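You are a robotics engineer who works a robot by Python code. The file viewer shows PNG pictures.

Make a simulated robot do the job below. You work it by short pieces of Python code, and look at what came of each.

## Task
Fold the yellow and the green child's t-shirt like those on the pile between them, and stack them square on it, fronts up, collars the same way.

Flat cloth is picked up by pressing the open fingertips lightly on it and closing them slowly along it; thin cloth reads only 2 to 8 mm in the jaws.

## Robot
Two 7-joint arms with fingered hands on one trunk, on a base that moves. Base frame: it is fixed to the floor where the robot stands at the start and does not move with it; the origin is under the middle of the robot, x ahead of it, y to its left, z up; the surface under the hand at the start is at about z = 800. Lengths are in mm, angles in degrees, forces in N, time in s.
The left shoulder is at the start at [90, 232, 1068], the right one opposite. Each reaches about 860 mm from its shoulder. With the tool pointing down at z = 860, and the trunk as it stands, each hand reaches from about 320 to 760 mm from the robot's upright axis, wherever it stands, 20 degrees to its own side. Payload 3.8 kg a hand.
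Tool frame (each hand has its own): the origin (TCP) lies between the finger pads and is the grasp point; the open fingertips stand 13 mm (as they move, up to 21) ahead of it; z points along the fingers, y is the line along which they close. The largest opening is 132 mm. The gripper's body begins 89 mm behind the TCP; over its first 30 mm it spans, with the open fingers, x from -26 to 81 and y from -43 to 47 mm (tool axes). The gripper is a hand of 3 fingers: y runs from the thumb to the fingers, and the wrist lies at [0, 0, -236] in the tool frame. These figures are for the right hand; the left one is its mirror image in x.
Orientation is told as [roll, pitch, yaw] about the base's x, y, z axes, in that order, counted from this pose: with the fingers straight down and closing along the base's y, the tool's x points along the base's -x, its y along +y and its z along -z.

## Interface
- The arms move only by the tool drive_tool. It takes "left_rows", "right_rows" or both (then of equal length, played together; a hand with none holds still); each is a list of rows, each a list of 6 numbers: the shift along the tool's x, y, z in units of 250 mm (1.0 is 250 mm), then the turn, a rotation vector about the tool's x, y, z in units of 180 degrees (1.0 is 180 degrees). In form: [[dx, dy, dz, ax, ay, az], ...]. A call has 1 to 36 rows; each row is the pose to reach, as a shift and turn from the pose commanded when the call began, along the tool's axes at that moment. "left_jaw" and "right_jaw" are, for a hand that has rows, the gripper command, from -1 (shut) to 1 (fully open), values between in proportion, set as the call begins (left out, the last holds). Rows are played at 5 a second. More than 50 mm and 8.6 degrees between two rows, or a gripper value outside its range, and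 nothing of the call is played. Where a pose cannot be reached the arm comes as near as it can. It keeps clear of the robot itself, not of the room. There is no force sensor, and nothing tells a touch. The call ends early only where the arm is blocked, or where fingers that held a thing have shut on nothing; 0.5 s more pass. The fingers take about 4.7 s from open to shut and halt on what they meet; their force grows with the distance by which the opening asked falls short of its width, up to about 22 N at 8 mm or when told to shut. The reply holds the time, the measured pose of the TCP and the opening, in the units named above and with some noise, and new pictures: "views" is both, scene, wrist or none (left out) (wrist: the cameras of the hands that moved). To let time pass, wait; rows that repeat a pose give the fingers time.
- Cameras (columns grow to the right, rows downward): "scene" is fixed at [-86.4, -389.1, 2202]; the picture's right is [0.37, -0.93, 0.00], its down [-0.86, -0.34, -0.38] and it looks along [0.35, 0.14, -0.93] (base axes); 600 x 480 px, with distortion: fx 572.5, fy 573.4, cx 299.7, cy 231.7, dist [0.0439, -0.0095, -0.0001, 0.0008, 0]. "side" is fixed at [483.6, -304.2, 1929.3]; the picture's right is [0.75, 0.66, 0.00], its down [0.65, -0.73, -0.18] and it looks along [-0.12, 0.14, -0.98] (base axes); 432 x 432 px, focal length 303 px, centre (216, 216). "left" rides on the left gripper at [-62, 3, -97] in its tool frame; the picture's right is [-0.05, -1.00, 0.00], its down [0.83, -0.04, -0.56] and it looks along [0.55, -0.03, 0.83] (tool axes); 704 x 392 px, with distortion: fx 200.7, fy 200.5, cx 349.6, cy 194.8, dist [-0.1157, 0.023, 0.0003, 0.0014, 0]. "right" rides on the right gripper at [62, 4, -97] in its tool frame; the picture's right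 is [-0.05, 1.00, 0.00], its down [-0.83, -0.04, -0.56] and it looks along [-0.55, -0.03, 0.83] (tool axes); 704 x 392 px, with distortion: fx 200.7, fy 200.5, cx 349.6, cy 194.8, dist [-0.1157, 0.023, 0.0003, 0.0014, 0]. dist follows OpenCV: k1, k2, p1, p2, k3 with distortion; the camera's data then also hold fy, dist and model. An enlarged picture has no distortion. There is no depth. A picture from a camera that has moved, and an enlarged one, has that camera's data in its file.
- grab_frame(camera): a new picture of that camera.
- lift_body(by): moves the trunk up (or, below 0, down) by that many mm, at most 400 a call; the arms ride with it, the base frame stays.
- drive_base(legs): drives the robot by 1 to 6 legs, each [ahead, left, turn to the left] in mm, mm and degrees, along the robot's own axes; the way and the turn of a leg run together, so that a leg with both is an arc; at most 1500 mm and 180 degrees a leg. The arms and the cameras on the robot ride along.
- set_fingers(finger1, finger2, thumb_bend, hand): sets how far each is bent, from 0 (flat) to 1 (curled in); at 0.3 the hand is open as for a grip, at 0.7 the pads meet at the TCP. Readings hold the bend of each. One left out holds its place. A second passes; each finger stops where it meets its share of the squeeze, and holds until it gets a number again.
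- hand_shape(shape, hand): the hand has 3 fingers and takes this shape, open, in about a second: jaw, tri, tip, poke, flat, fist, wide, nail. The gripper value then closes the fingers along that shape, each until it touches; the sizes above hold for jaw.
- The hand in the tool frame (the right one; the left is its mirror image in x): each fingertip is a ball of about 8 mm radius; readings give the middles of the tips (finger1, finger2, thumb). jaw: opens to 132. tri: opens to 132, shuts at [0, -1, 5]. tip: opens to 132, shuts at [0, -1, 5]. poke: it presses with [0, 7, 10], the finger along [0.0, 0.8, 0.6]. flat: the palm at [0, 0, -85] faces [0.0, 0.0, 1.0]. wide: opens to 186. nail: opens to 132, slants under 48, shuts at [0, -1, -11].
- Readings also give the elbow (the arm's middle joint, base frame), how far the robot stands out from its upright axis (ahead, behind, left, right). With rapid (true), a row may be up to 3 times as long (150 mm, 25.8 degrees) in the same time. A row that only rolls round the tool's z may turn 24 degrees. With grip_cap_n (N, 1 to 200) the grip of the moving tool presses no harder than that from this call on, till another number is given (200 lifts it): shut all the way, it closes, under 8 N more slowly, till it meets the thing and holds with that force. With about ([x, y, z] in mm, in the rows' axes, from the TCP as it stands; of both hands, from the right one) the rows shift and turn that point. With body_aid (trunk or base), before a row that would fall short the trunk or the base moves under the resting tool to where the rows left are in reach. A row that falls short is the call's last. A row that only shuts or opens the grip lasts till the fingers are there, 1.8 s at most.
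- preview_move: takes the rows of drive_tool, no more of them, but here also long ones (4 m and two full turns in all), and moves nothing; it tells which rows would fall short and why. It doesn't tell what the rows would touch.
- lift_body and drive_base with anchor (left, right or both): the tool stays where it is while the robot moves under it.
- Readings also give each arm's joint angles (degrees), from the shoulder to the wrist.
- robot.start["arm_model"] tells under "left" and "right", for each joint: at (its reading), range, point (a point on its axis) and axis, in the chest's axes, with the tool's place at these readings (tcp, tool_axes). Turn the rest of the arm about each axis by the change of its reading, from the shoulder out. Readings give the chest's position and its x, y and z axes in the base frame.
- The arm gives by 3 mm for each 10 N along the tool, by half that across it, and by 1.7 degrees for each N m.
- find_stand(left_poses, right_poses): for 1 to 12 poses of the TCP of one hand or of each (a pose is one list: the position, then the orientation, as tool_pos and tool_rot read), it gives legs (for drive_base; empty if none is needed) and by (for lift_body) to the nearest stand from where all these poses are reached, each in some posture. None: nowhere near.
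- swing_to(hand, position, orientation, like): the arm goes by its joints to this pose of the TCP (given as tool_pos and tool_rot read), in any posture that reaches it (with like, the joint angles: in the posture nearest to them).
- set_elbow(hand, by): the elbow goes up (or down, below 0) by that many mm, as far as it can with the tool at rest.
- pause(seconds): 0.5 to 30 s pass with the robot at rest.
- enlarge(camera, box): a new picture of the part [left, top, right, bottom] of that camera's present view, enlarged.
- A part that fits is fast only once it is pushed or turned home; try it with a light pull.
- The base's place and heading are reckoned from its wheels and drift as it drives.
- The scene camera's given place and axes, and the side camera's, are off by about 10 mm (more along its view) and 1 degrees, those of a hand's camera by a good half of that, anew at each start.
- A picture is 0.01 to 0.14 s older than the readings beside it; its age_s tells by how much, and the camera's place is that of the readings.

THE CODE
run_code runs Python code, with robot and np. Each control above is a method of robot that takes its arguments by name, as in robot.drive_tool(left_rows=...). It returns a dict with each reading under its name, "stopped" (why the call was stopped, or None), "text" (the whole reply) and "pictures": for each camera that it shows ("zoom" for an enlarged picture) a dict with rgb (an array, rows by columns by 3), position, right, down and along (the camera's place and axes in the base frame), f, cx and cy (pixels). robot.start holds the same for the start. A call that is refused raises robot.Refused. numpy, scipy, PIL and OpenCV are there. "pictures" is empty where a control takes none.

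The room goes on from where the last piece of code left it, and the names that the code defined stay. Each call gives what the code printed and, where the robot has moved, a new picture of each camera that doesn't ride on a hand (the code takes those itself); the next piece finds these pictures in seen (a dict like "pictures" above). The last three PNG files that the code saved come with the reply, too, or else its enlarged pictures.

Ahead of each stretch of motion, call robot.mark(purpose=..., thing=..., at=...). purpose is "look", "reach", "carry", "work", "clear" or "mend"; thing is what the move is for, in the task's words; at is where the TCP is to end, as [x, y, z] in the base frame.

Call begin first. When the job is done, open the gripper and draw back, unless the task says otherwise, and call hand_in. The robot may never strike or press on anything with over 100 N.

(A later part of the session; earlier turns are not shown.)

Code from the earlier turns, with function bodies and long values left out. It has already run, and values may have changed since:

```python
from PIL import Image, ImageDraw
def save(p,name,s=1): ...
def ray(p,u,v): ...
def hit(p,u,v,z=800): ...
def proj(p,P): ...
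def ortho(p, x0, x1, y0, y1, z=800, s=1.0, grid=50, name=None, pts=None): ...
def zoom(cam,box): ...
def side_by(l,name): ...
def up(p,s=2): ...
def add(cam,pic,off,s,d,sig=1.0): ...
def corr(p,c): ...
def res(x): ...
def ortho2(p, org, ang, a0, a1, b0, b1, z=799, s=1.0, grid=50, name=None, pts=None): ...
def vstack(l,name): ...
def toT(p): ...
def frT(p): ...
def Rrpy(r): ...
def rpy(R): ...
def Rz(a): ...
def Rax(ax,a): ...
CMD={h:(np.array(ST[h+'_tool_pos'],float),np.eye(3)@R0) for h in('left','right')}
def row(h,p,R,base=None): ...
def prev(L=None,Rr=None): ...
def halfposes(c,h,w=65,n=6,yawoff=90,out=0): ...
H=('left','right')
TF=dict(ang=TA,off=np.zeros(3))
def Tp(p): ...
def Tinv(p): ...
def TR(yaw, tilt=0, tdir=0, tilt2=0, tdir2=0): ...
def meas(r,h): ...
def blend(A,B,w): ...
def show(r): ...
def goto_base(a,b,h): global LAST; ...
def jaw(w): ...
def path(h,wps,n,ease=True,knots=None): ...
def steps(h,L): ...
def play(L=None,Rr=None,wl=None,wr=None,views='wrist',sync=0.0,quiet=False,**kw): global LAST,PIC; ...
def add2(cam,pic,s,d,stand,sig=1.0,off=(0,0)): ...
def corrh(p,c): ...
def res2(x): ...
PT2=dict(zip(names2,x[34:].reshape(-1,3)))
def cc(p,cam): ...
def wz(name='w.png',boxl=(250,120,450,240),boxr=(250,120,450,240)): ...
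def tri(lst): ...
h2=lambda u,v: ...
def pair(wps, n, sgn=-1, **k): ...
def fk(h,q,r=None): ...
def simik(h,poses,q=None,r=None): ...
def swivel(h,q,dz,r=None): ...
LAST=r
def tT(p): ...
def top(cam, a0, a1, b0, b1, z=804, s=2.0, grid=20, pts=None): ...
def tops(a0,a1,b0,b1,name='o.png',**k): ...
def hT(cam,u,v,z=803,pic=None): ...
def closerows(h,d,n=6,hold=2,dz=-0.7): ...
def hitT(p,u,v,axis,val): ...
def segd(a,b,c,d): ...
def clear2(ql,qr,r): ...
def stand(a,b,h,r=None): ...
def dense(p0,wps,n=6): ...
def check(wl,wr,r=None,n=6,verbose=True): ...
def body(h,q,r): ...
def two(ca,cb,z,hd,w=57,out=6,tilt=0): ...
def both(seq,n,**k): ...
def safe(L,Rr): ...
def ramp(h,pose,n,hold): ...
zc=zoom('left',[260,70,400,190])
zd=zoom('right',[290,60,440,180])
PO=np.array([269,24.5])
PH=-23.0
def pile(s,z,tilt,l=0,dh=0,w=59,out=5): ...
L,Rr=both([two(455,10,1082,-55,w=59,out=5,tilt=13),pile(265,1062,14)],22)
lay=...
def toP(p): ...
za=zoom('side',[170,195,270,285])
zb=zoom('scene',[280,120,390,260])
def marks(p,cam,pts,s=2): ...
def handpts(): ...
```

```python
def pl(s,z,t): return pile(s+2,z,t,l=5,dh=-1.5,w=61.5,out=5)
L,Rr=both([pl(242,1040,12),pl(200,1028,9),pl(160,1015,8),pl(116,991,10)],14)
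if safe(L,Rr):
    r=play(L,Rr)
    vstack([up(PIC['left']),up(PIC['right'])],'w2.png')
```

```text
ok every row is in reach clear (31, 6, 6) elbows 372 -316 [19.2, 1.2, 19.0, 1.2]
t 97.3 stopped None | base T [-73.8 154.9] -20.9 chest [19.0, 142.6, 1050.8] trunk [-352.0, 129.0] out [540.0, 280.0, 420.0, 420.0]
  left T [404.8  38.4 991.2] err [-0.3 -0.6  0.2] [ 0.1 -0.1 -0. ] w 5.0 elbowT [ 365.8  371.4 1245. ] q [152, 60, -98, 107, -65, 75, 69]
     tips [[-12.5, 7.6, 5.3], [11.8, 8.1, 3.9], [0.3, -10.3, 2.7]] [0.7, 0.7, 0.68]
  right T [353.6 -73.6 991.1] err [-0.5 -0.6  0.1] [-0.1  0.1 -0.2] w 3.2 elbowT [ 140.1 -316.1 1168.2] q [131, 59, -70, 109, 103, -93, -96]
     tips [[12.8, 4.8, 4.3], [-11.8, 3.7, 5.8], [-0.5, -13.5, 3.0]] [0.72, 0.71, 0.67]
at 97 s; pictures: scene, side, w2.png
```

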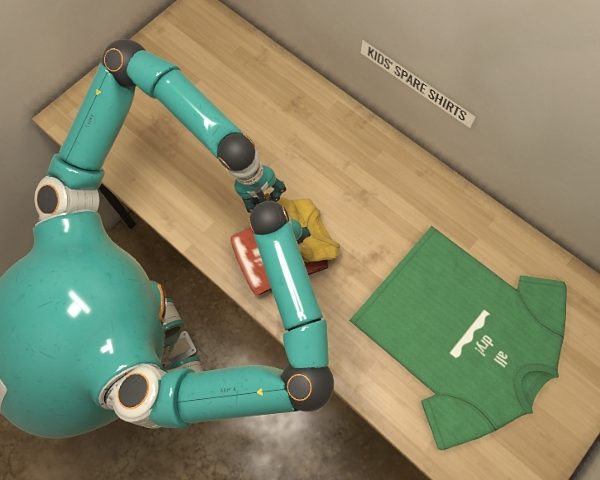

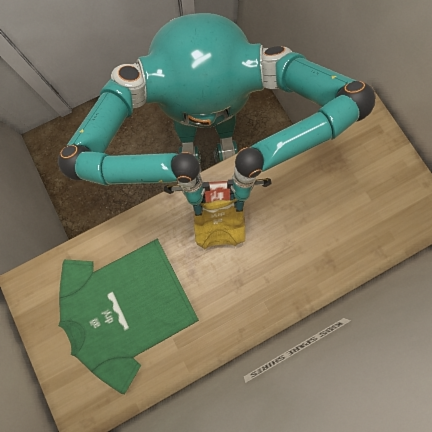

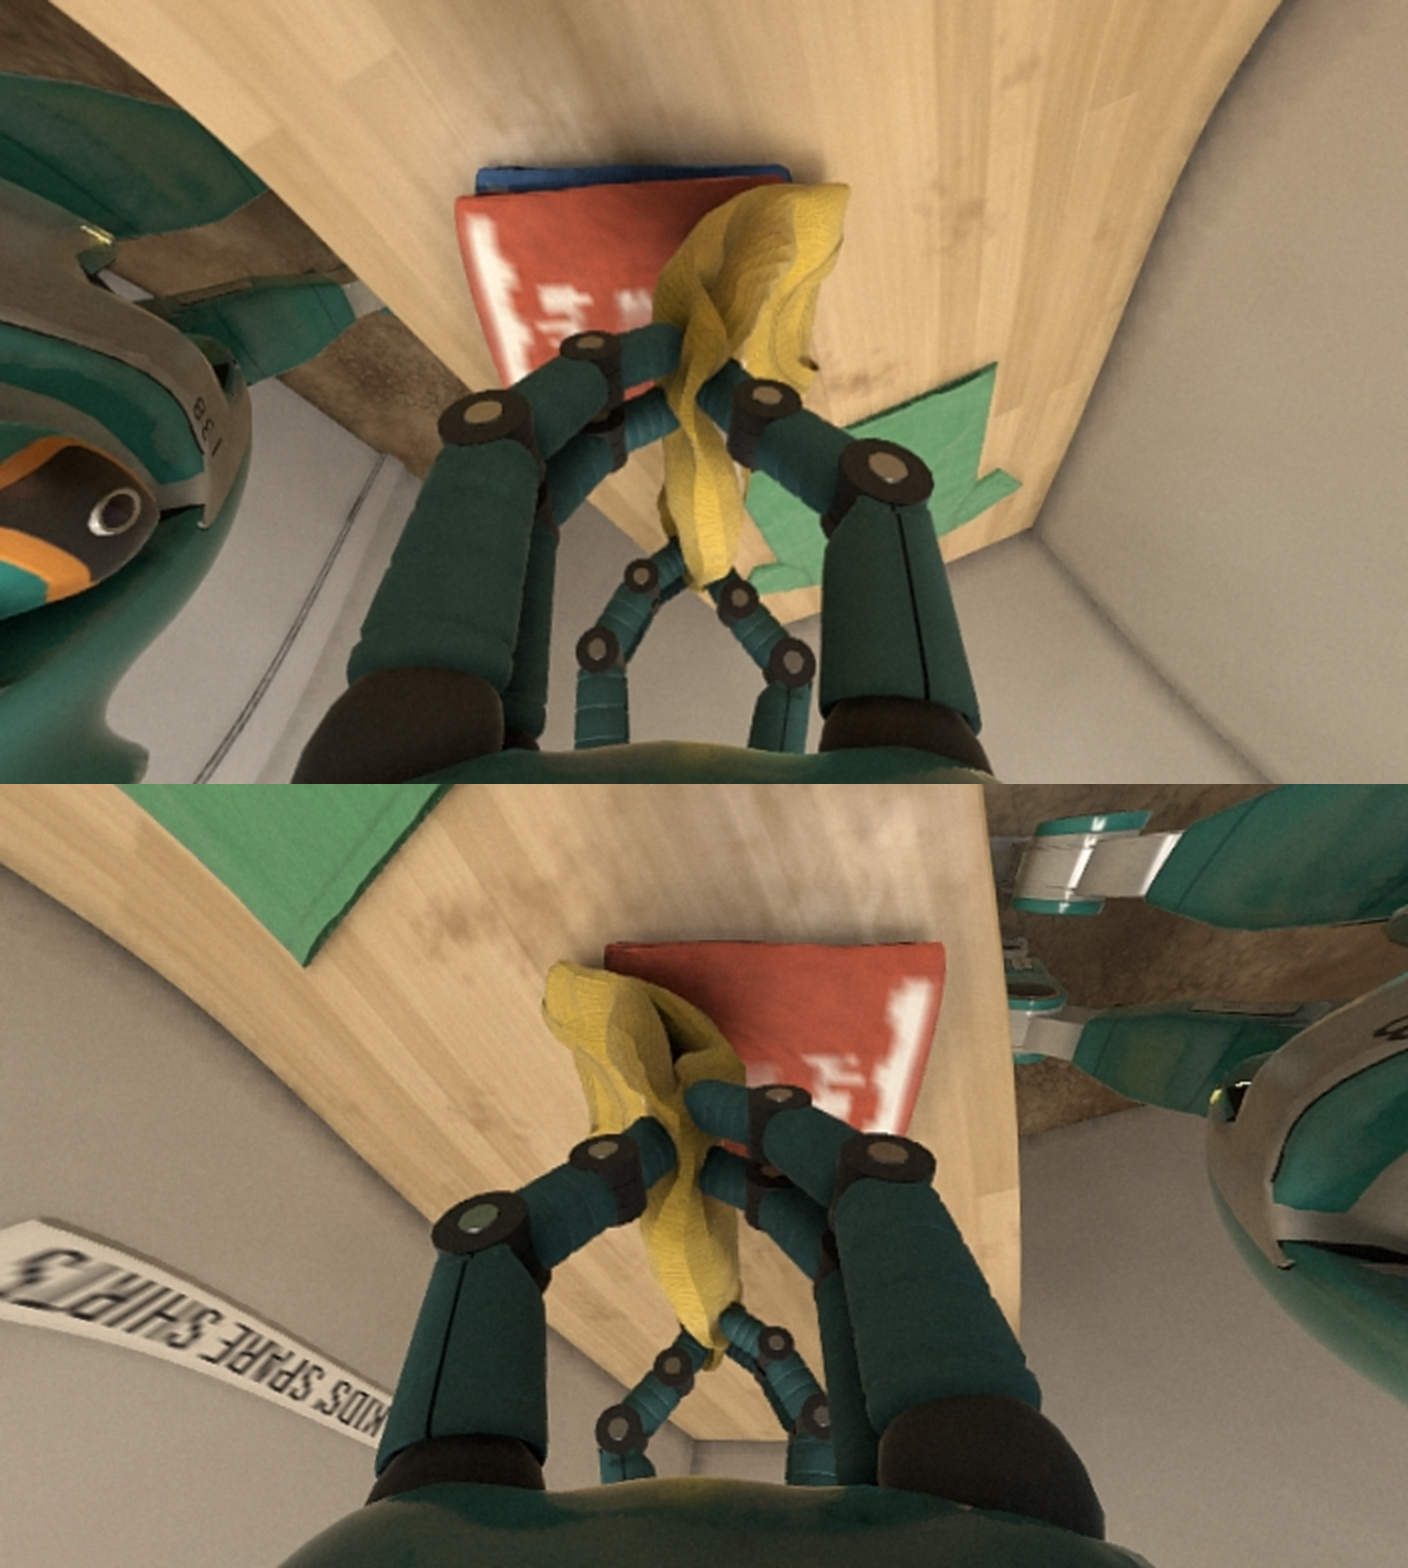

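```python
def pl(s,z,t): return pile(s+2,z,t,l=4,dh=-1.0,w=61.5,out=5)
L,Rr=both([pl(82,960,14),pl(52,922,18),pl(33,885,22),pl(23,860,25)],12)
if safe(L,Rr):
    r=play(L,Rr)
    vstack([up(PIC['left']),up(PIC['right'])],'w2.png')
    tops(200,540,-180,160,z=840,s=2.5)
```

```text
ok every row is in reach clear (35, 6, 6) elbows 386 -326 [21.5, 1.9, 21.5, 1.9]
t 103.3 stopped None | base T [-73.8 154.9] -20.9 chest [18.8, 142.8, 1051.3] trunk [-352.0, 129.0] out [460.0, 280.0, 410.0, 420.0]
  left T [317.5  74.4 862.2] err [-1.1 -0.2  2.2] [ 0.  -0.2 -0.1] w 5.0 elbowT [ 379.6  347.5 1226. ] q [147, 56, -108, 144, -108, 64, 119]
     tips [[-12.5, 7.6, 5.3], [11.8, 8.1, 3.9], [0.3, -10.3, 2.7]] [0.7, 0.7, 0.68]
  right T [267.9 -38.4 860.8] err [-0.6 -0.7  0.8] [ 0.2  0.2 -0.2] w 3.2 elbowT [ 166.8 -316.1 1080. ] q [114, 53, -72, 144, 70, -96, -63]
     tips [[11.9, 4.0, 3.8], [-11.8, 3.7, 5.8], [-0.5, -13.5, 3.0]] [0.72, 0.71, 0.67]
at 103 s; pictures: scene, side, w2.png, o.png
```

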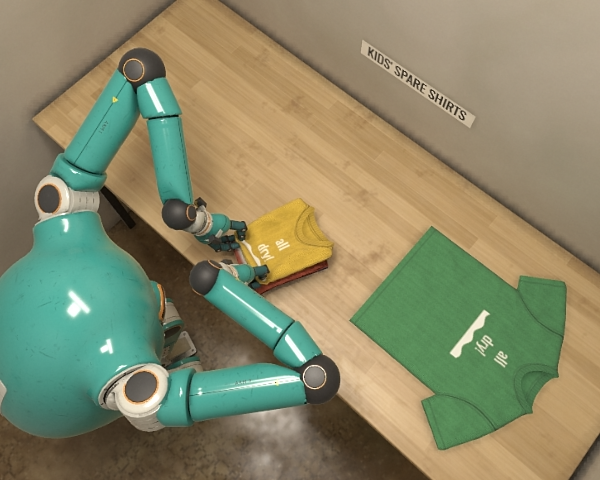

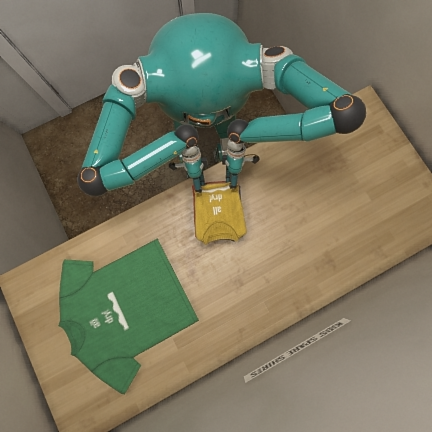

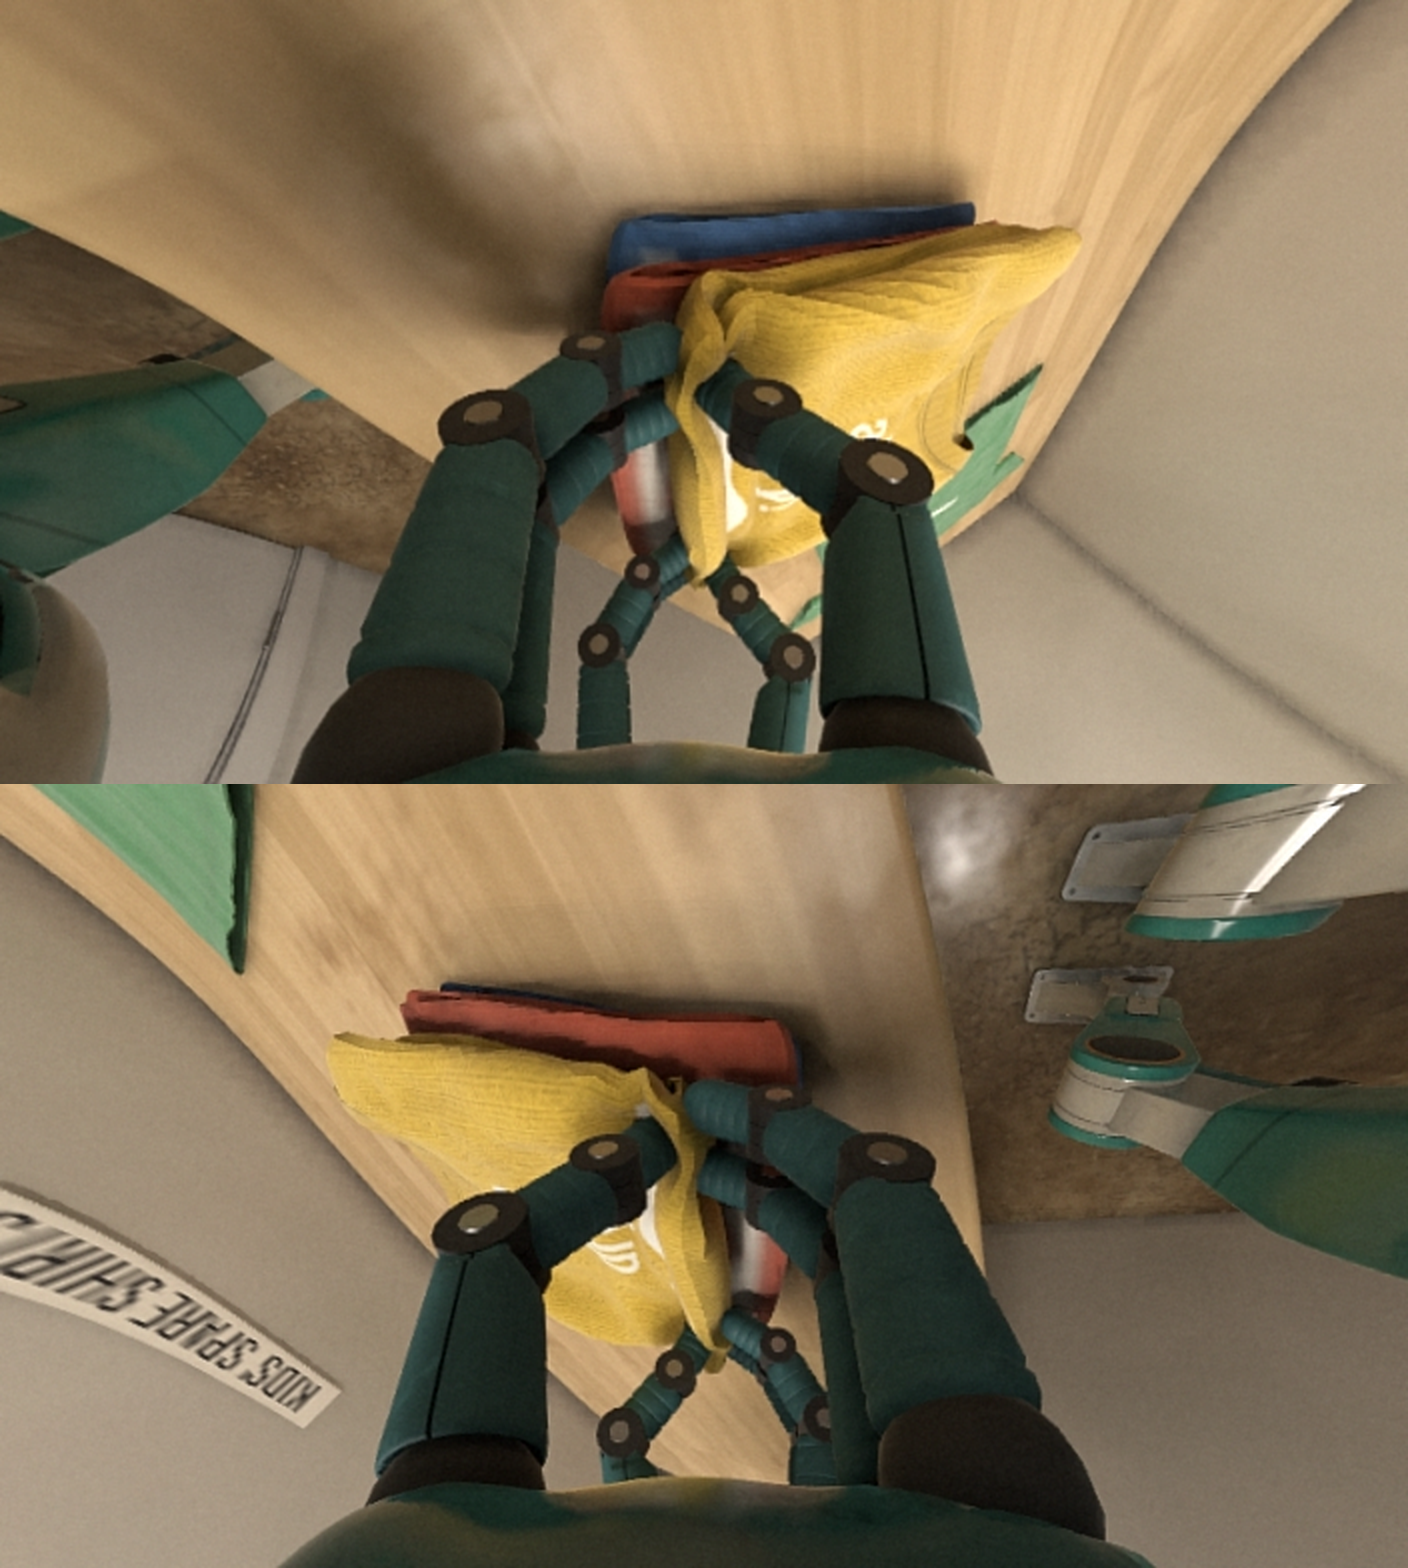

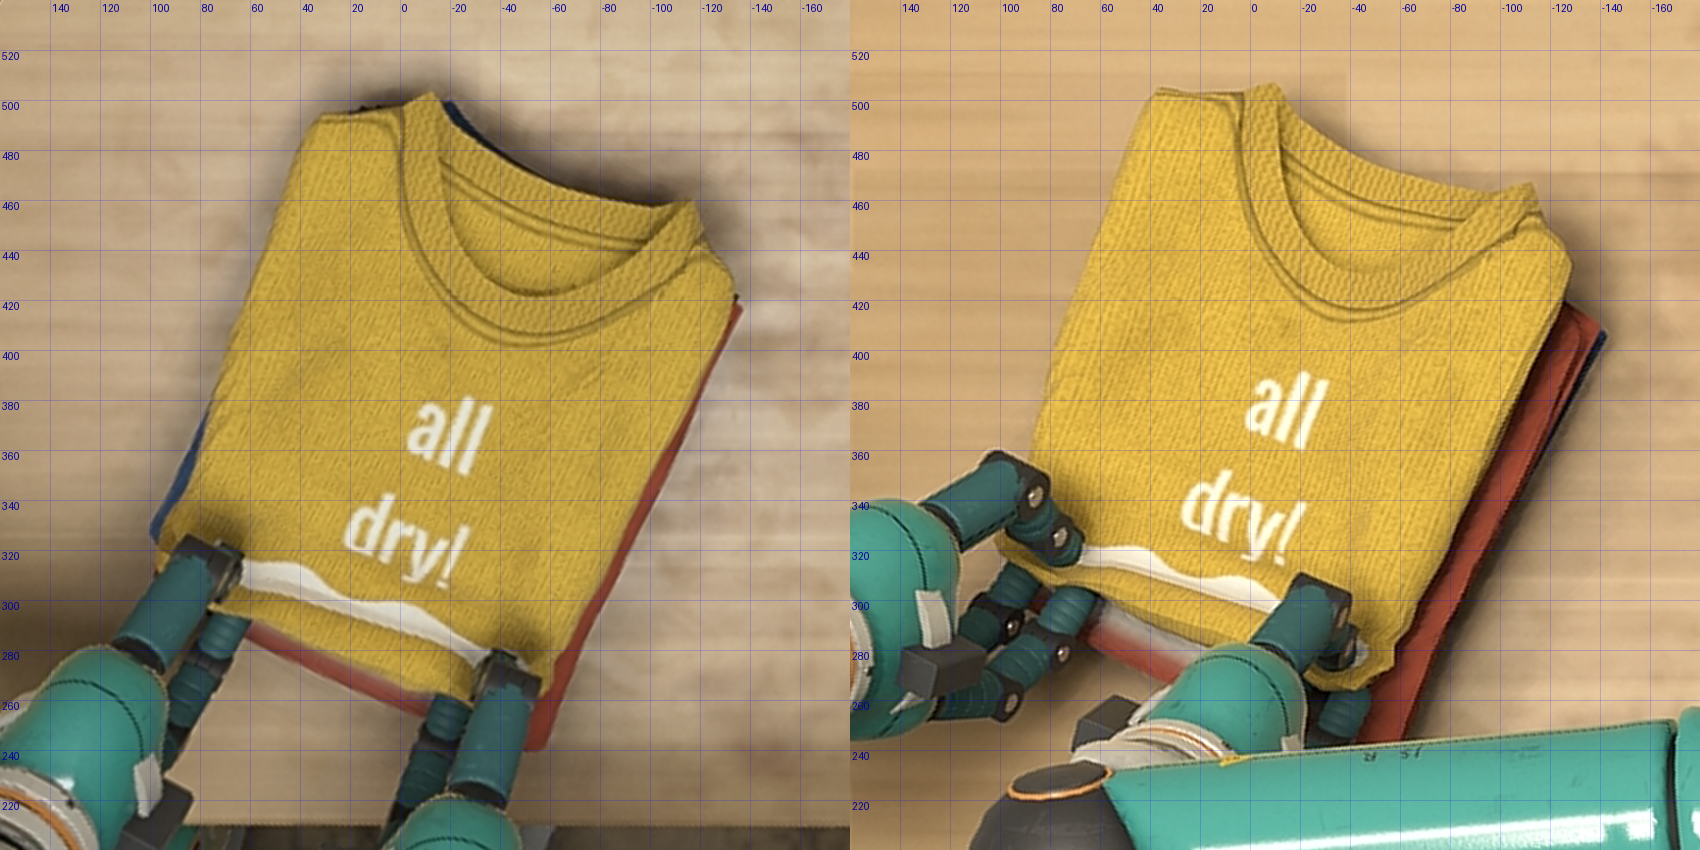

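```python
def pl(s,z,t): return pile(s+2,z,t,l=3,dh=-1.0,w=61.5,out=5)
L,Rr=both([pl(14,862,19)],4)
if safe(L,Rr):
    r=play(L,Rr,quiet=True)
    robot.mark(purpose='clear',thing='yellow t-shirt',at=Tp([330,70,930]).tolist())
    L,Rr=both([pl(6,865,16)],6)
    r=play(L,Rr,34,34)
    vstack([up(PIC['left']),up(PIC['right'])],'w2.png')
    tops(200,540,-180,160,z=850,s=2.5)
```

```text
ok every row is in reach clear (35, 6, 6) elbows 356 -321 [3.2, 2.1, 3.2, 2.1]
t 106.1 stopped None | base T [-73.8 154.9] -20.9 chest [19.0, 142.7, 1051.3] trunk [-352.0, 129.0] out [460.0, 280.0, 420.0, 430.0]
  left T [302.4  79.9 865.7] err [-0.2 -0.4  0.7] [-0.  -0.3 -0.1] w 34.9 elbowT [ 378.   358.5 1228.1] q [148, 58, -106, 140, -95, 61, 109]
     tips [[-12.2, 25.3, 5.2], [11.6, 25.5, 5.0], [0.1, -26.5, 4.3]] [0.59, 0.59, 0.59]
  right T [251.6 -32.5 865.6] err [-0.9 -0.4  0.6] [-0.2 -0.1 -0.2] w 35.6 elbowT [ 159.4 -321.8 1083.1] q [114, 55, -68, 141, 81, -93, -66]
     tips [[12.0, 24.9, 5.4], [-12.1, 25.5, 4.8], [-0.2, -26.2, 3.6]] [0.6, 0.6, 0.59]
at 108 s; pictures: scene, side, w2.png, o.png
```

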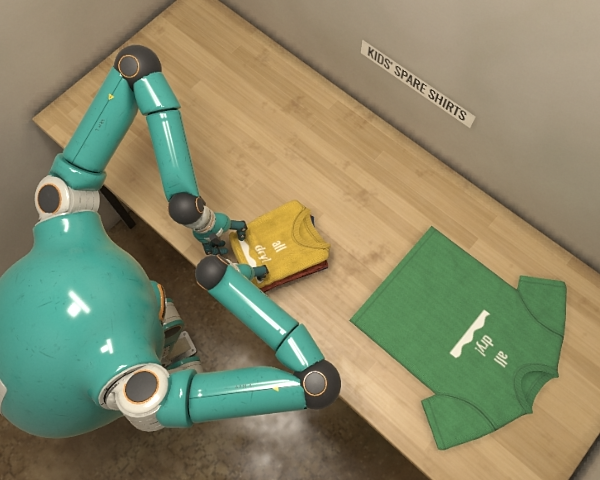

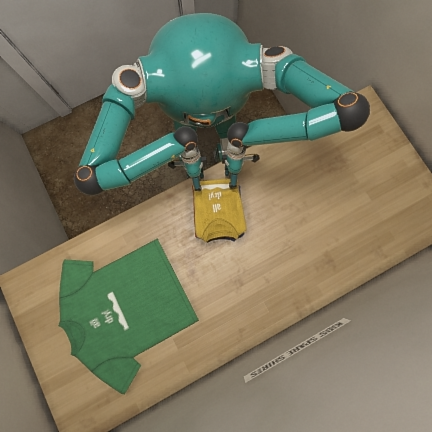

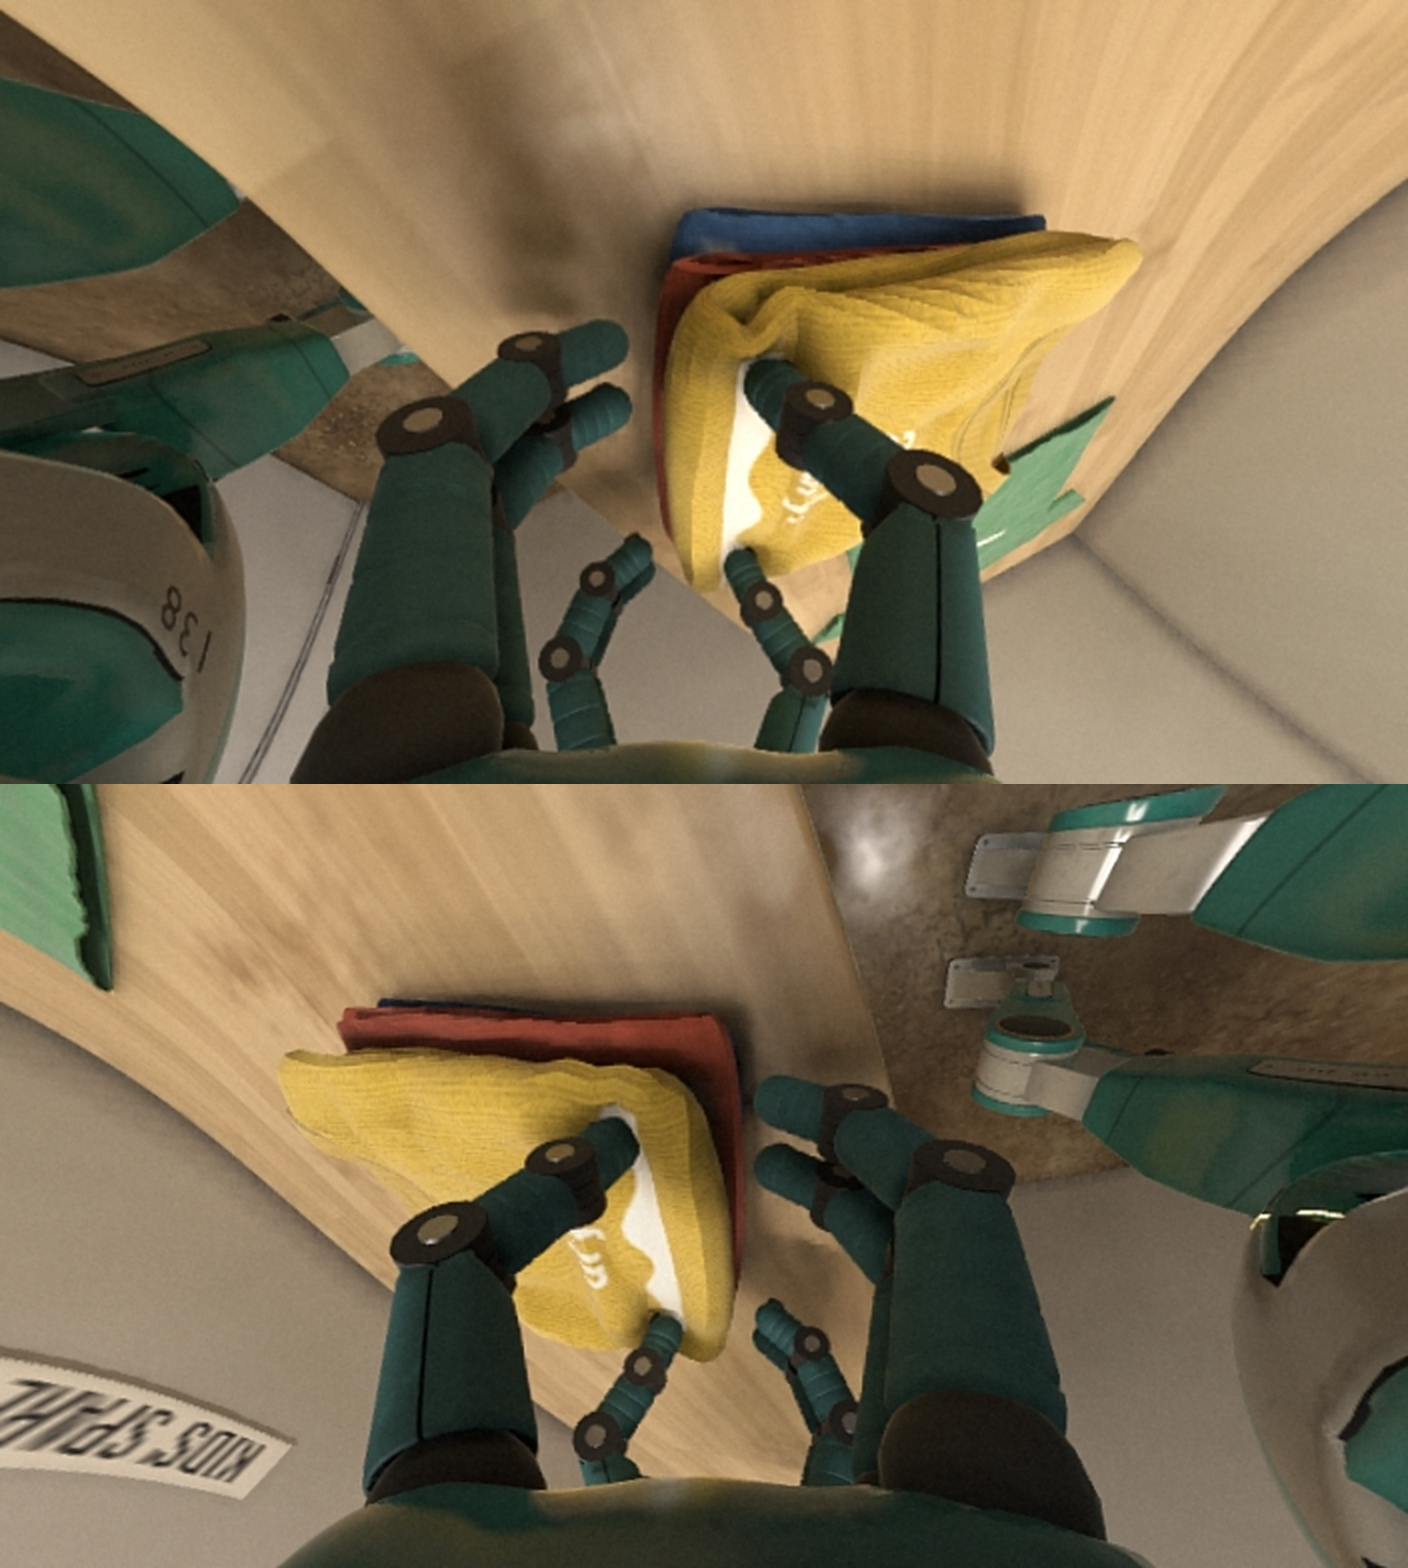

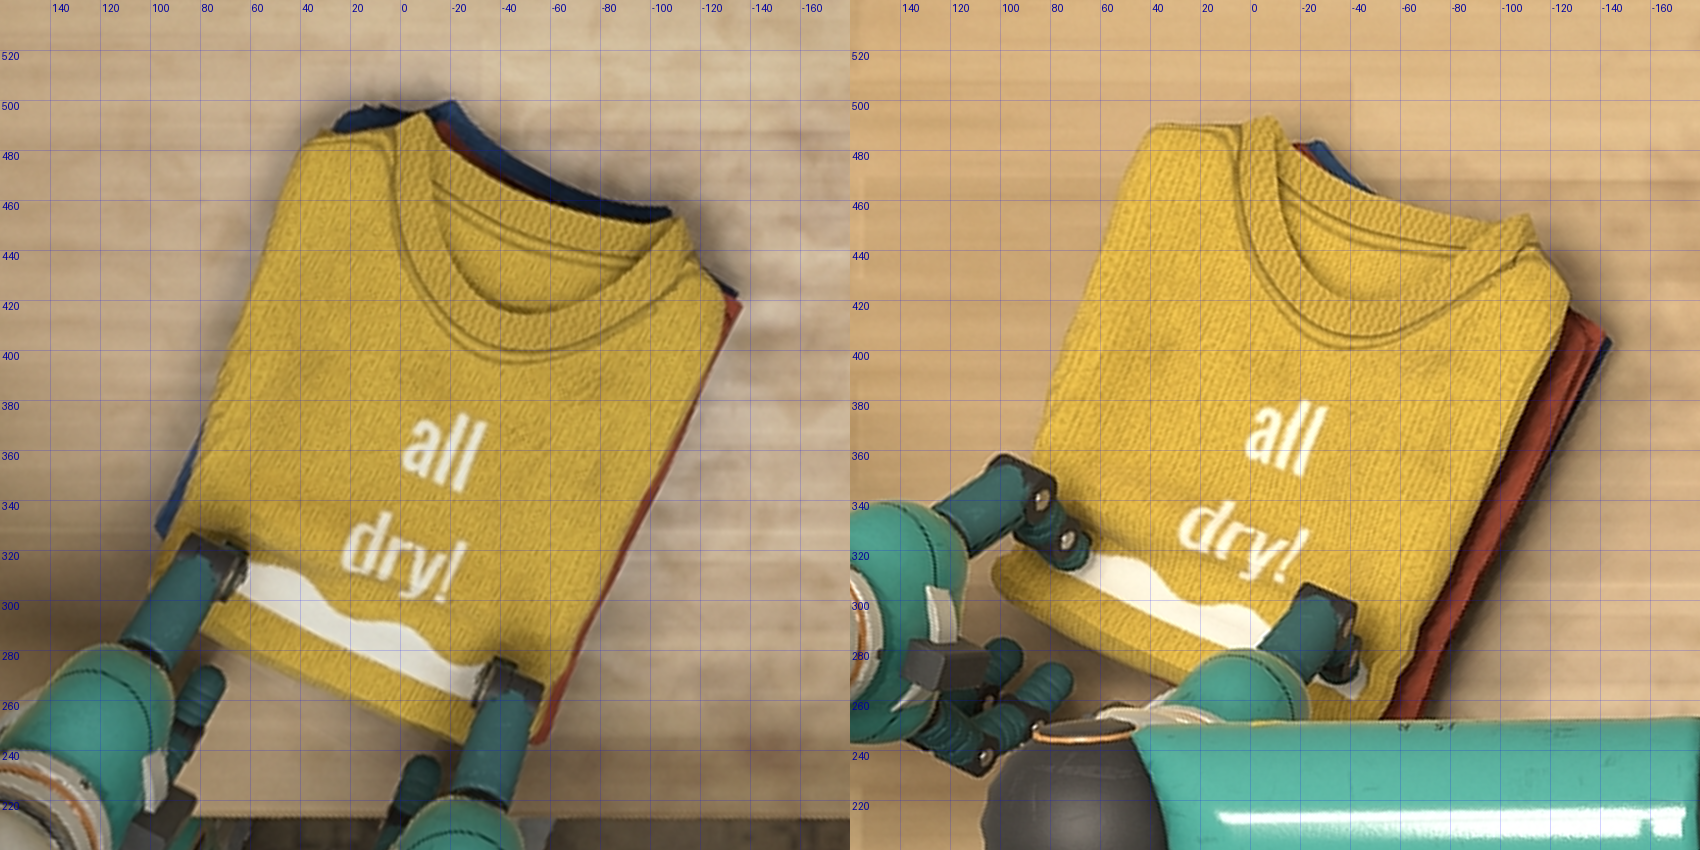

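```python
def run(seq,st,q,n=6,lab=''):
    r=dict(stand(*st)) if st else dict(LAST)
    r['left_joint angles'],r['right_joint angles']=q
    print('--',lab,st); o=check([s[0] for s in seq],[s[1] for s in seq],r,n)
    return o['left'][-1][0],o['right'][-1][0]
def gp(a,b,z,tilt,yl=90,yr=90):  # b of the left (hem) hand
    return (Tp([a,b,z]),TR(yl,tilt)),(Tp([a,b-386,z]),TR(yr,tilt))
q0=(LAST['left_joint angles'],LAST['right_joint angles'])
out=[((Tp([310,80,915]),TR(67,12,-23)),(Tp([260,-33,915]),TR(67,12,-23))),((Tp([440,20,935]),TR(70)),(Tp([320,-260,935]),TR(70)))]
q1=run(out,None,q0,lab='out')
for st in [(20,-215,-3),(20,-245,-3)]:
    q2=run([gp(603,-285,880,0),gp(603,-285,813,0),gp(615,-270,980,15),gp(695,-215,1165,42),gp(510,-212,985,24),gp(430,-210,908,14),gp(345,-210,824,8),
        ((Tp([530,-210,815]),TR(90)),(Tp([630,-520,815]),TR(90))),((Tp([465,-210,834]),TR(90,20)),(Tp([385,-522,840]),TR(90,8)))],st,q1,lab='step1+2')
```

```text
-- out None
0 (18, 6, 6)  l: q=[153, 58, -102, 132, -77, 68, 98] viol[] err0 elb_b=361 chest=285 | r: q=[120, 53, -64, 132, 95, -98, -72] viol[] err0 elb_b=-320 chest=276 |
1 (48, 6, 6)  l: q=[144, 50, -101, 90, -62, 80, 65] viol[] err0 elb_b=360 chest=341 | r: q=[110, 76, -61, 102, 101, -101, -128] viol[] err0 elb_b=-388 chest=341 |
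-- step1+2 (20, -215, -3)
0 (212, 6, 6)  l: q=[137, 27, -101, 60, -62, 80, 60] viol[] err0 elb_b=57 chest=415 | r: q=[104, 77, -64, 66, 93, -96, -169] viol[] err0 elb_b=-706 chest=533 |
1 (280, 6, 6)  l: q=[131, 25, -103, 61, -65, 74, 61] viol[] err0 elb_b=-43 chest=414 | r: q=[97, 76, -65, 68, 92, -88, -168] viol[] err0 elb_b=-702 chest=543 |
2 (280, 6, 6)  l: q=[148, 35, -102, 73, -68, 77, 67] viol[] err0 elb_b=-11 chest=418 | r: q=[109, 84, -58, 78, 92, -93, -163] viol[] err0 elb_b=-716 chest=545 |
3 (280, 6, 6)  l: q=[161, 42, -104, 69, -82, 74, 61] viol[] err0 elb_b=23 chest=435 | r: q=[126, 76, -54, 71, 79, -87, -160] viol[] err0 elb_b=-712 chest=533 |
4 (280, 6, 6)  l: q=[160, 51, -106, 113, -78, 70, 93] viol[] err0 elb_b=71 chest=377 | r: q=[104, 106, -55, 117, 97, -80, -142] viol[] err0 elb_b=-755 chest=527 |
5 (270, 2, 0)  l: q=[156, 48, -106, 124, -77, 65, 104] viol[] err0 elb_b=71 chest=317 | r: q=[97, 114, -61, 129, 100, -74, -140] viol[] err0 elb_b=-758 chest=495 |
6 (219, 2, 0)  l: q=[150, 39, -109, 135, -87, 56, 124] viol[] err0 elb_b=55 chest=245 | r: q=[88, 122, -71, 142, 92, -62, -137] viol[] err0 elb_b=-758 chest=454 |
7 (225, 6, 6)  l: q=[137, 43, -108, 95, -69, 65, 75] viol[] err0 elb_b=51 chest=281 | r: q=[104, 63, -69, 73, 90, -90, -149] viol[] err0 elb_b=-761 chest=475 |
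8 (205, 6, 6)  l: q=[150, 42, -115, 124, -95, 58, 115] viol[] err0 elb_b=49 chest=316 | r: q=[94, 104, -63, 141, 91, -75, -120] viol[] err0 elb_b=-758 chest=420 |
-- step1+2 (20, -245, -3)
0 (212, 6, 6)  l: q=[137, 33, -102, 67, -63, 79, 60] viol[] err0 elb_b=32 chest=432 | r: q=[104, 76, -64, 71, 93, -96, -164] viol[] err0 elb_b=-732 chest=532 |
1 (280, 6, 6)  l: q=[131, 31, -104, 68, -66, 72, 62] viol[] err0 elb_b=-43 chest=431 | r: q=[98, 75, -65, 72, 92, -88, -163] viol[] err0 elb_b=-729 chest=542 |
2 (280, 6, 6)  l: q=[149, 40, -103, 78, -69, 76, 67] viol[] err0 elb_b=-12 chest=435 | r: q=[110, 83, -58, 81, 91, -93, -158] viol[] err0 elb_b=-742 chest=544 |
3 (280, 6, 6)  l: q=[161, 47, -104, 73, -83, 74, 61] viol[] err0 elb_b=21 chest=448 | r: q=[126, 74, -54, 74, 78, -88, -155] viol[] err0 elb_b=-737 chest=531 |
4 (280, 6, 6)  l: q=[160, 56, -106, 117, -79, 71, 92] viol[] err0 elb_b=72 chest=378 | r: q=[105, 102, -54, 119, 95, -82, -136] viol[] err0 elb_b=-781 chest=512 |
5 (280, 6, 6)  l: q=[155, 54, -107, 128, -78, 65, 102] viol[] err0 elb_b=71 chest=319 | r: q=[98, 110, -59, 132, 98, -77, -133] viol[] err0 elb_b=-788 chest=474 |
6 (242, 2, 0)  l: q=[149, 45, -109, 140, -89, 58, 123] viol[] err0 elb_b=58 chest=247 | r: q=[89, 118, -68, 145, 90, -65, -129] viol[4] err0 elb_b=-789 chest=429 |
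7 (225, 6, 6)  l: q=[137, 48, -109, 99, -70, 64, 74] viol[] err0 elb_b=50 chest=283 | r: q=[105, 60, -69, 74, 90, -90, -145] viol[] err0 elb_b=-790 chest=452 |
8 (205, 6, 6)  l: q=[149, 48, -115, 128, -98, 59, 114] viol[] err0 elb_b=47 chest=318 | r: q=[95, 97, -62, 143, 90, -79, -112] viol[] err0 elb_b=-781 chest=399 |
at 108 s; pictures: none, as the robot has not moved
```

```python
q2=run([gp(603,-285,880,0),gp(603,-285,813,0),gp(695,-215,1165,42),gp(345,-210,824,8),((Tp([530,-210,815]),TR(90)),(Tp([630,-520,815]),TR(90))),((Tp([465,-210,834]),TR(90,20)),(Tp([385,-522,840]),TR(90,8)))],(20,-215,-3),q1)
def twog(ca,cb,z,hd,w=62,ol=15,orr=15,tilt=0,fl=True,fr=True):
    l=np.array([-np.sin(np.radians(hd)),np.cos(np.radians(hd)),0]); c=np.array([ca,cb,z],float)
    return (Tp(c+w*l),TR(hd+90-180*fl,ol,hd-90,tilt,hd)),(Tp(c-w*l),TR(hd+90-180*fr,orr,hd+90,tilt,hd))
def body(h,q,r):
    p,R,pts,axs=fk(h,q,r); s=1 if h=='right' else -1
    t=lambda v:p+R@np.array(v,float)
    mid=pts[3]*0.6+pts[5]*0.4
    return [(pts[1],pts[3],58),(pts[3],mid,58),(mid,pts[5],46),(pts[5],t([0,0,-150]),43),(t([0,-25,-115]),t([0,25,-115]),32),(t([s*64,3,-103]),t([s*40,3,-120]),19),(t([-s*33,0,-132]),t([-s*40,0,-103]),13),(t([0,0,-90]),t([0,0,0]),28)]
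def pg(s,z,tilt,**k):
    u=np.array([np.cos(np.radians(PH)),np.sin(np.radians(PH))]); c=PO+s*u
    return twog(c[0],c[1],z,PH,tilt=tilt,**k)
for nm,k,st,mid in [('both inward',dict(),(-60,-240,5),(Tp([500,-380,915]),TR(30))),('mixed',dict(ol=7,orr=7,fr=False),(-50,-330,32),(Tp([480,-400,915]),TR(130)))]:
    g=lambda *a,**kk: twog(*a,**{**k,**kk})
    q3=run([((Tp([350,-200,905]),TR(45)),mid),g(405,-222,860,90),g(405,-222,816,90),g(405,-280,1020,90),g(405,-480,850,90),g(405,-345,868,90,tilt=-11),g(405,-355,816,90,tilt=-17),g(405,-370,1060,90,tilt=6),g(430,-280,1105,60,tilt=12)],st,q2,lab=nm)
    q4=run([pg(265,1085,14,**k),pg(116,1020,10,**k),pg(20,890,20,**k)],(-90,120,-18),q3,lab=nm+' pile')
```

```text
--  (20, -215, -3)
0 (212, 6, 6)  l: q=[137, 27, -101, 60, -62, 80, 60] viol[] err0 elb_b=57 chest=415 | r: q=[104, 77, -64, 66, 93, -96, -169] viol[] err0 elb_b=-706 chest=533 |
1 (280, 6, 6)  l: q=[131, 25, -103, 61, -65, 74, 61] viol[] err0 elb_b=-43 chest=414 | r: q=[97, 76, -65, 68, 92, -88, -168] viol[] err0 elb_b=-702 chest=543 |
2 (280, 6, 6)  l: q=[161, 42, -105, 69, -82, 74, 61] viol[] err0 elb_b=22 chest=425 | r: q=[126, 76, -54, 71, 79, -87, -160] viol[] err0 elb_b=-710 chest=533 |
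3 (219, 2, 0)  l: q=[150, 39, -109, 135, -86, 56, 124] viol[] err0 elb_b=71 chest=244 | r: q=[88, 122, -71, 142, 92, -61, -137] viol[] err0 elb_b=-758 chest=454 |
4 (225, 6, 6)  l: q=[137, 43, -109, 95, -69, 64, 75] viol[] err0 elb_b=51 chest=281 | r: q=[104, 63, -69, 73, 90, -90, -149] viol[] err0 elb_b=-761 chest=475 |
5 (205, 6, 6)  l: q=[150, 42, -115, 124, -95, 58, 115] viol[] err0 elb_b=48 chest=316 | r: q=[94, 104, -63, 141, 91, -75, -120] viol[] err0 elb_b=-758 chest=420 |
-- both inward (-60, -240, 5)
0 (121, 4, 4)  l: q=[148, 46, -101, 111, -63, 70, 37] viol[] err0 elb_b=82 chest=324 | r: q=[113, 66, -65, 95, 98, -99, -59] viol[] err0 elb_b=-741 chest=432 |
1 (16, 5, 5)  l: q=[147, 40, -102, 122, -87, 64, 16] viol[] err0 elb_b=71 chest=297 | r: q=[115, 38, -70, 73, 104, -100, -23] viol[] err0 elb_b=-599 chest=462 |
2 (16, 5, 5)  l: q=[143, 37, -106, 122, -94, 62, 21] viol[] err0 elb_b=43 chest=295 | r: q=[112, 38, -72, 74, 101, -97, -24] viol[] err0 elb_b=-480 chest=462 |
3 (16, 5, 5)  l: q=[159, 37, -90, 104, -65, 80, 2] viol[] err0 elb_b=33 chest=296 | r: q=[128, 47, -65, 70, 113, -116, -25] viol[6] err0 elb_b=-507 chest=466 |
4 (16, 5, 5)  l: q=[149, -5, -97, 66, -73, 71, 4] viol[] err0 elb_b=-20 chest=286 | r: q=[102, 74, -66, 91, 104, -101, -43] viol[] err0 elb_b=-672 chest=491 |
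5 (16, 5, 5)  l: q=[150, 26, -101, 109, -85, 54, 20] viol[] err0 elb_b=-34 chest=300 | r: q=[113, 51, -71, 84, 101, -110, -24] viol[] err0 elb_b=-656 chest=491 |
6 (16, 5, 5)  l: q=[144, 25, -105, 112, -99, 46, 31] viol[] err0 elb_b=-34 chest=299 | r: q=[110, 48, -76, 82, 96, -108, -24] viol[] err0 elb_b=-549 chest=487 |
7 (16, 5, 5)  l: q=[165, 17, -90, 75, -59, 90, -7] viol[] err0 elb_b=-41 chest=303 | r: q=[126, 60, -59, 74, 116, -120, -31] viol[6] err0 elb_b=-583 chest=493 |
8 (11, 5, 5)  l: q=[162, 41, -85, 94, -65, 92, -40] viol[] err0 elb_b=32 chest=361 | r: q=[131, 59, -59, 72, 118, -109, -1] viol[6] err0 elb_b=-579 chest=501 |
-- both inward pile (-90, 120, -18)
0 (-1, 5, 5)  l: q=[140, 49, -78, 61, -70, 88, -140] viol[] err0 elb_b=312 chest=420 | r: q=[136, 51, -70, 69, 102, -92, 54] viol[] err0 elb_b=-336 chest=482 |
1 (16, 5, 5)  l: q=[136, 68, -77, 107, -67, 80, -115] viol[] err0 elb_b=401 chest=466 | r: q=[131, 64, -68, 110, 106, -85, 82] viol[] err0 elb_b=-358 chest=446 |
2 (16, 5, 5)  l: q=[128, 74, -84, 144, -99, 65, -85] viol[] err0 elb_b=440 chest=316 | r: q=[124, 63, -76, 144, 78, -77, 115] viol[] err0 elb_b=-370 chest=279 |
-- mixed (-50, -330, 32)
0 (130, 4, 6)  l: q=[145, 28, -94, 94, -63, 75, 13] viol[] err0 elb_b=85 chest=322 | r: q=[101, 104, -59, 122, 107, -91, -143] viol[] err0 elb_b=-689 chest=435 |
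1 (14, 5, 6)  l: q=[141, 27, -93, 103, -78, 69, -19] viol[] err0 elb_b=34 chest=333 | r: q=[104, 68, -62, 104, 100, -95, -178] viol[7] err0 elb_b=-661 chest=500 |
2 (14, 5, 6)  l: q=[137, 24, -96, 103, -82, 66, -17] viol[] err0 elb_b=34 chest=330 | r: q=[100, 67, -64, 104, 96, -91, -179] viol[7] err0 elb_b=-520 chest=500 |
3 (14, 5, 6)  l: q=[154, 22, -80, 86, -62, 85, -25] viol[] err0 elb_b=25 chest=329 | r: q=[117, 77, -55, 101, 115, -112, -179] viol[7] err0 elb_b=-551 chest=501 |
4 (14, 5, 6)  l: q=[151, -18, -87, 57, -68, 74, -18] viol[] err0 elb_b=-48 chest=237 | r: q=[87, 117, -65, 123, 111, -78, -209] viol[7] err0 elb_b=-722 chest=519 |
5 (14, 5, 6)  l: q=[143, 15, -90, 94, -73, 60, -14] viol[] err0 elb_b=-33 chest=259 | r: q=[99, 83, -60, 114, 103, -104, -181] viol[7] err0 elb_b=-710 chest=504 |
6 (14, 5, 6)  l: q=[137, 14, -93, 96, -79, 51, -12] viol[] err0 elb_b=-22 chest=311 | r: q=[95, 79, -65, 113, 97, -103, -180] viol[7] err0 elb_b=-594 chest=502 |
7 (14, 5, 6)  l: q=[165, 4, -79, 62, -58, 95, -28] viol[] err0 elb_b=-36 chest=310 | r: q=[113, 94, -46, 105, 123, -113, -189] viol[7] err0 elb_b=-642 chest=503 |
8 (10, 5, 6)  l: q=[159, 21, -77, 72, -66, 98, -65] viol[] err0 elb_b=-42 chest=324 | r: q=[122, 87, -48, 100, 117, -110, -156] viol[7] err0 elb_b=-636 chest=539 |
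-- mixed pile (-90, 120, -18)
0 (9, 5, 6)  l: q=[141, 45, -77, 59, -77, 94, -138] viol[] err0 elb_b=271 chest=395 | r: q=[135, 45, -64, 64, 92, -102, -125] viol[] err0 elb_b=-412 chest=467 |
1 (14, 5, 6)  l: q=[136, 62, -75, 105, -71, 89, -111] viol[] err0 elb_b=372 chest=456 | r: q=[127, 56, -59, 106, 101, -100, -94] viol[] err0 elb_b=-333 chest=441 |
2 (14, 5, 6)  l: q=[128, 67, -81, 142, -97, 76, -80] viol[] err0 elb_b=404 chest=299 | r: q=[118, 54, -68, 139, 81, -93, -64] viol[] err0 elb_b=-345 chest=271 |
at 108 s; pictures: none, as the robot has not moved
```

```python
for h in H: CMD[h]=(meas(LAST,h)[0],CMD[h][1])
robot.mark(purpose='clear',thing='yellow t-shirt',at=Tp([440,20,940]).tolist())
L=path('left',[(Tp([306,82,912]),TR(66,5,-113,12,-23)),(Tp([370,70,940]),TR(68,6,-23)),(Tp([450,20,940]),TR(70))],13,knots=[.3,.62,1])
Rr=path('right',[(Tp([255,-37,912]),TR(66,5,67,12,-23)),(Tp([285,-130,940]),TR(66,6,-23)),(Tp([325,-250,940]),TR(66))],13,knots=[.3,.62,1])
if safe(L,Rr):
    r=play(L,Rr,46,46,quiet=True)
    robot.mark(purpose='reach',thing='green t-shirt',at=Tp([603,-285,816]).tolist())
    r=goto_base(20,-215,-3)
    a=top('side',200,540,-180,160,z=855,s=2.5); b=top('scene',200,540,-180,160,z=855,s=2.5); side_by([a,b],'o.png')
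```

```text
ok every row is in reach clear (36, 6, 6) elbows 384 -384 [33.1, 3.1, 48.2, 3.0]
t 114.9 stopped None | base T [  19.8 -202.3] -2.9 chest [-11.4, -215.7, 1052.1] trunk [-353.0, 128.0] out [600.0, 280.0, 380.0, 520.0]
  left T [ 555.7 -173.4  939.8] err [-2.  -2.4 -0.1] [ 0.  -0.1  0.1] w 46.1 elbowT [ 404.8   81.6 1212.9] q [144, 50, -102, 88, -61, 80, 63]
     tips [[-12.0, 30.8, 5.2], [11.8, 30.5, 5.7], [0.1, -31.5, 3.9]] [0.56, 0.56, 0.56]
  right T [ 521.7 -468.5  939.4] err [-1.3 -2.2 -0.3] [-0. -0.  0.] w 46.4 elbowT [ 317.1 -676.6 1107.9] q [111, 75, -60, 101, 101, -102, -123]
     tips [[12.7, 31.4, 5.1], [-11.9, 30.6, 5.5], [-0.3, -32.0, 3.6]] [0.56, 0.57, 0.56]
at 115 s; pictures: scene, side, o.png
```

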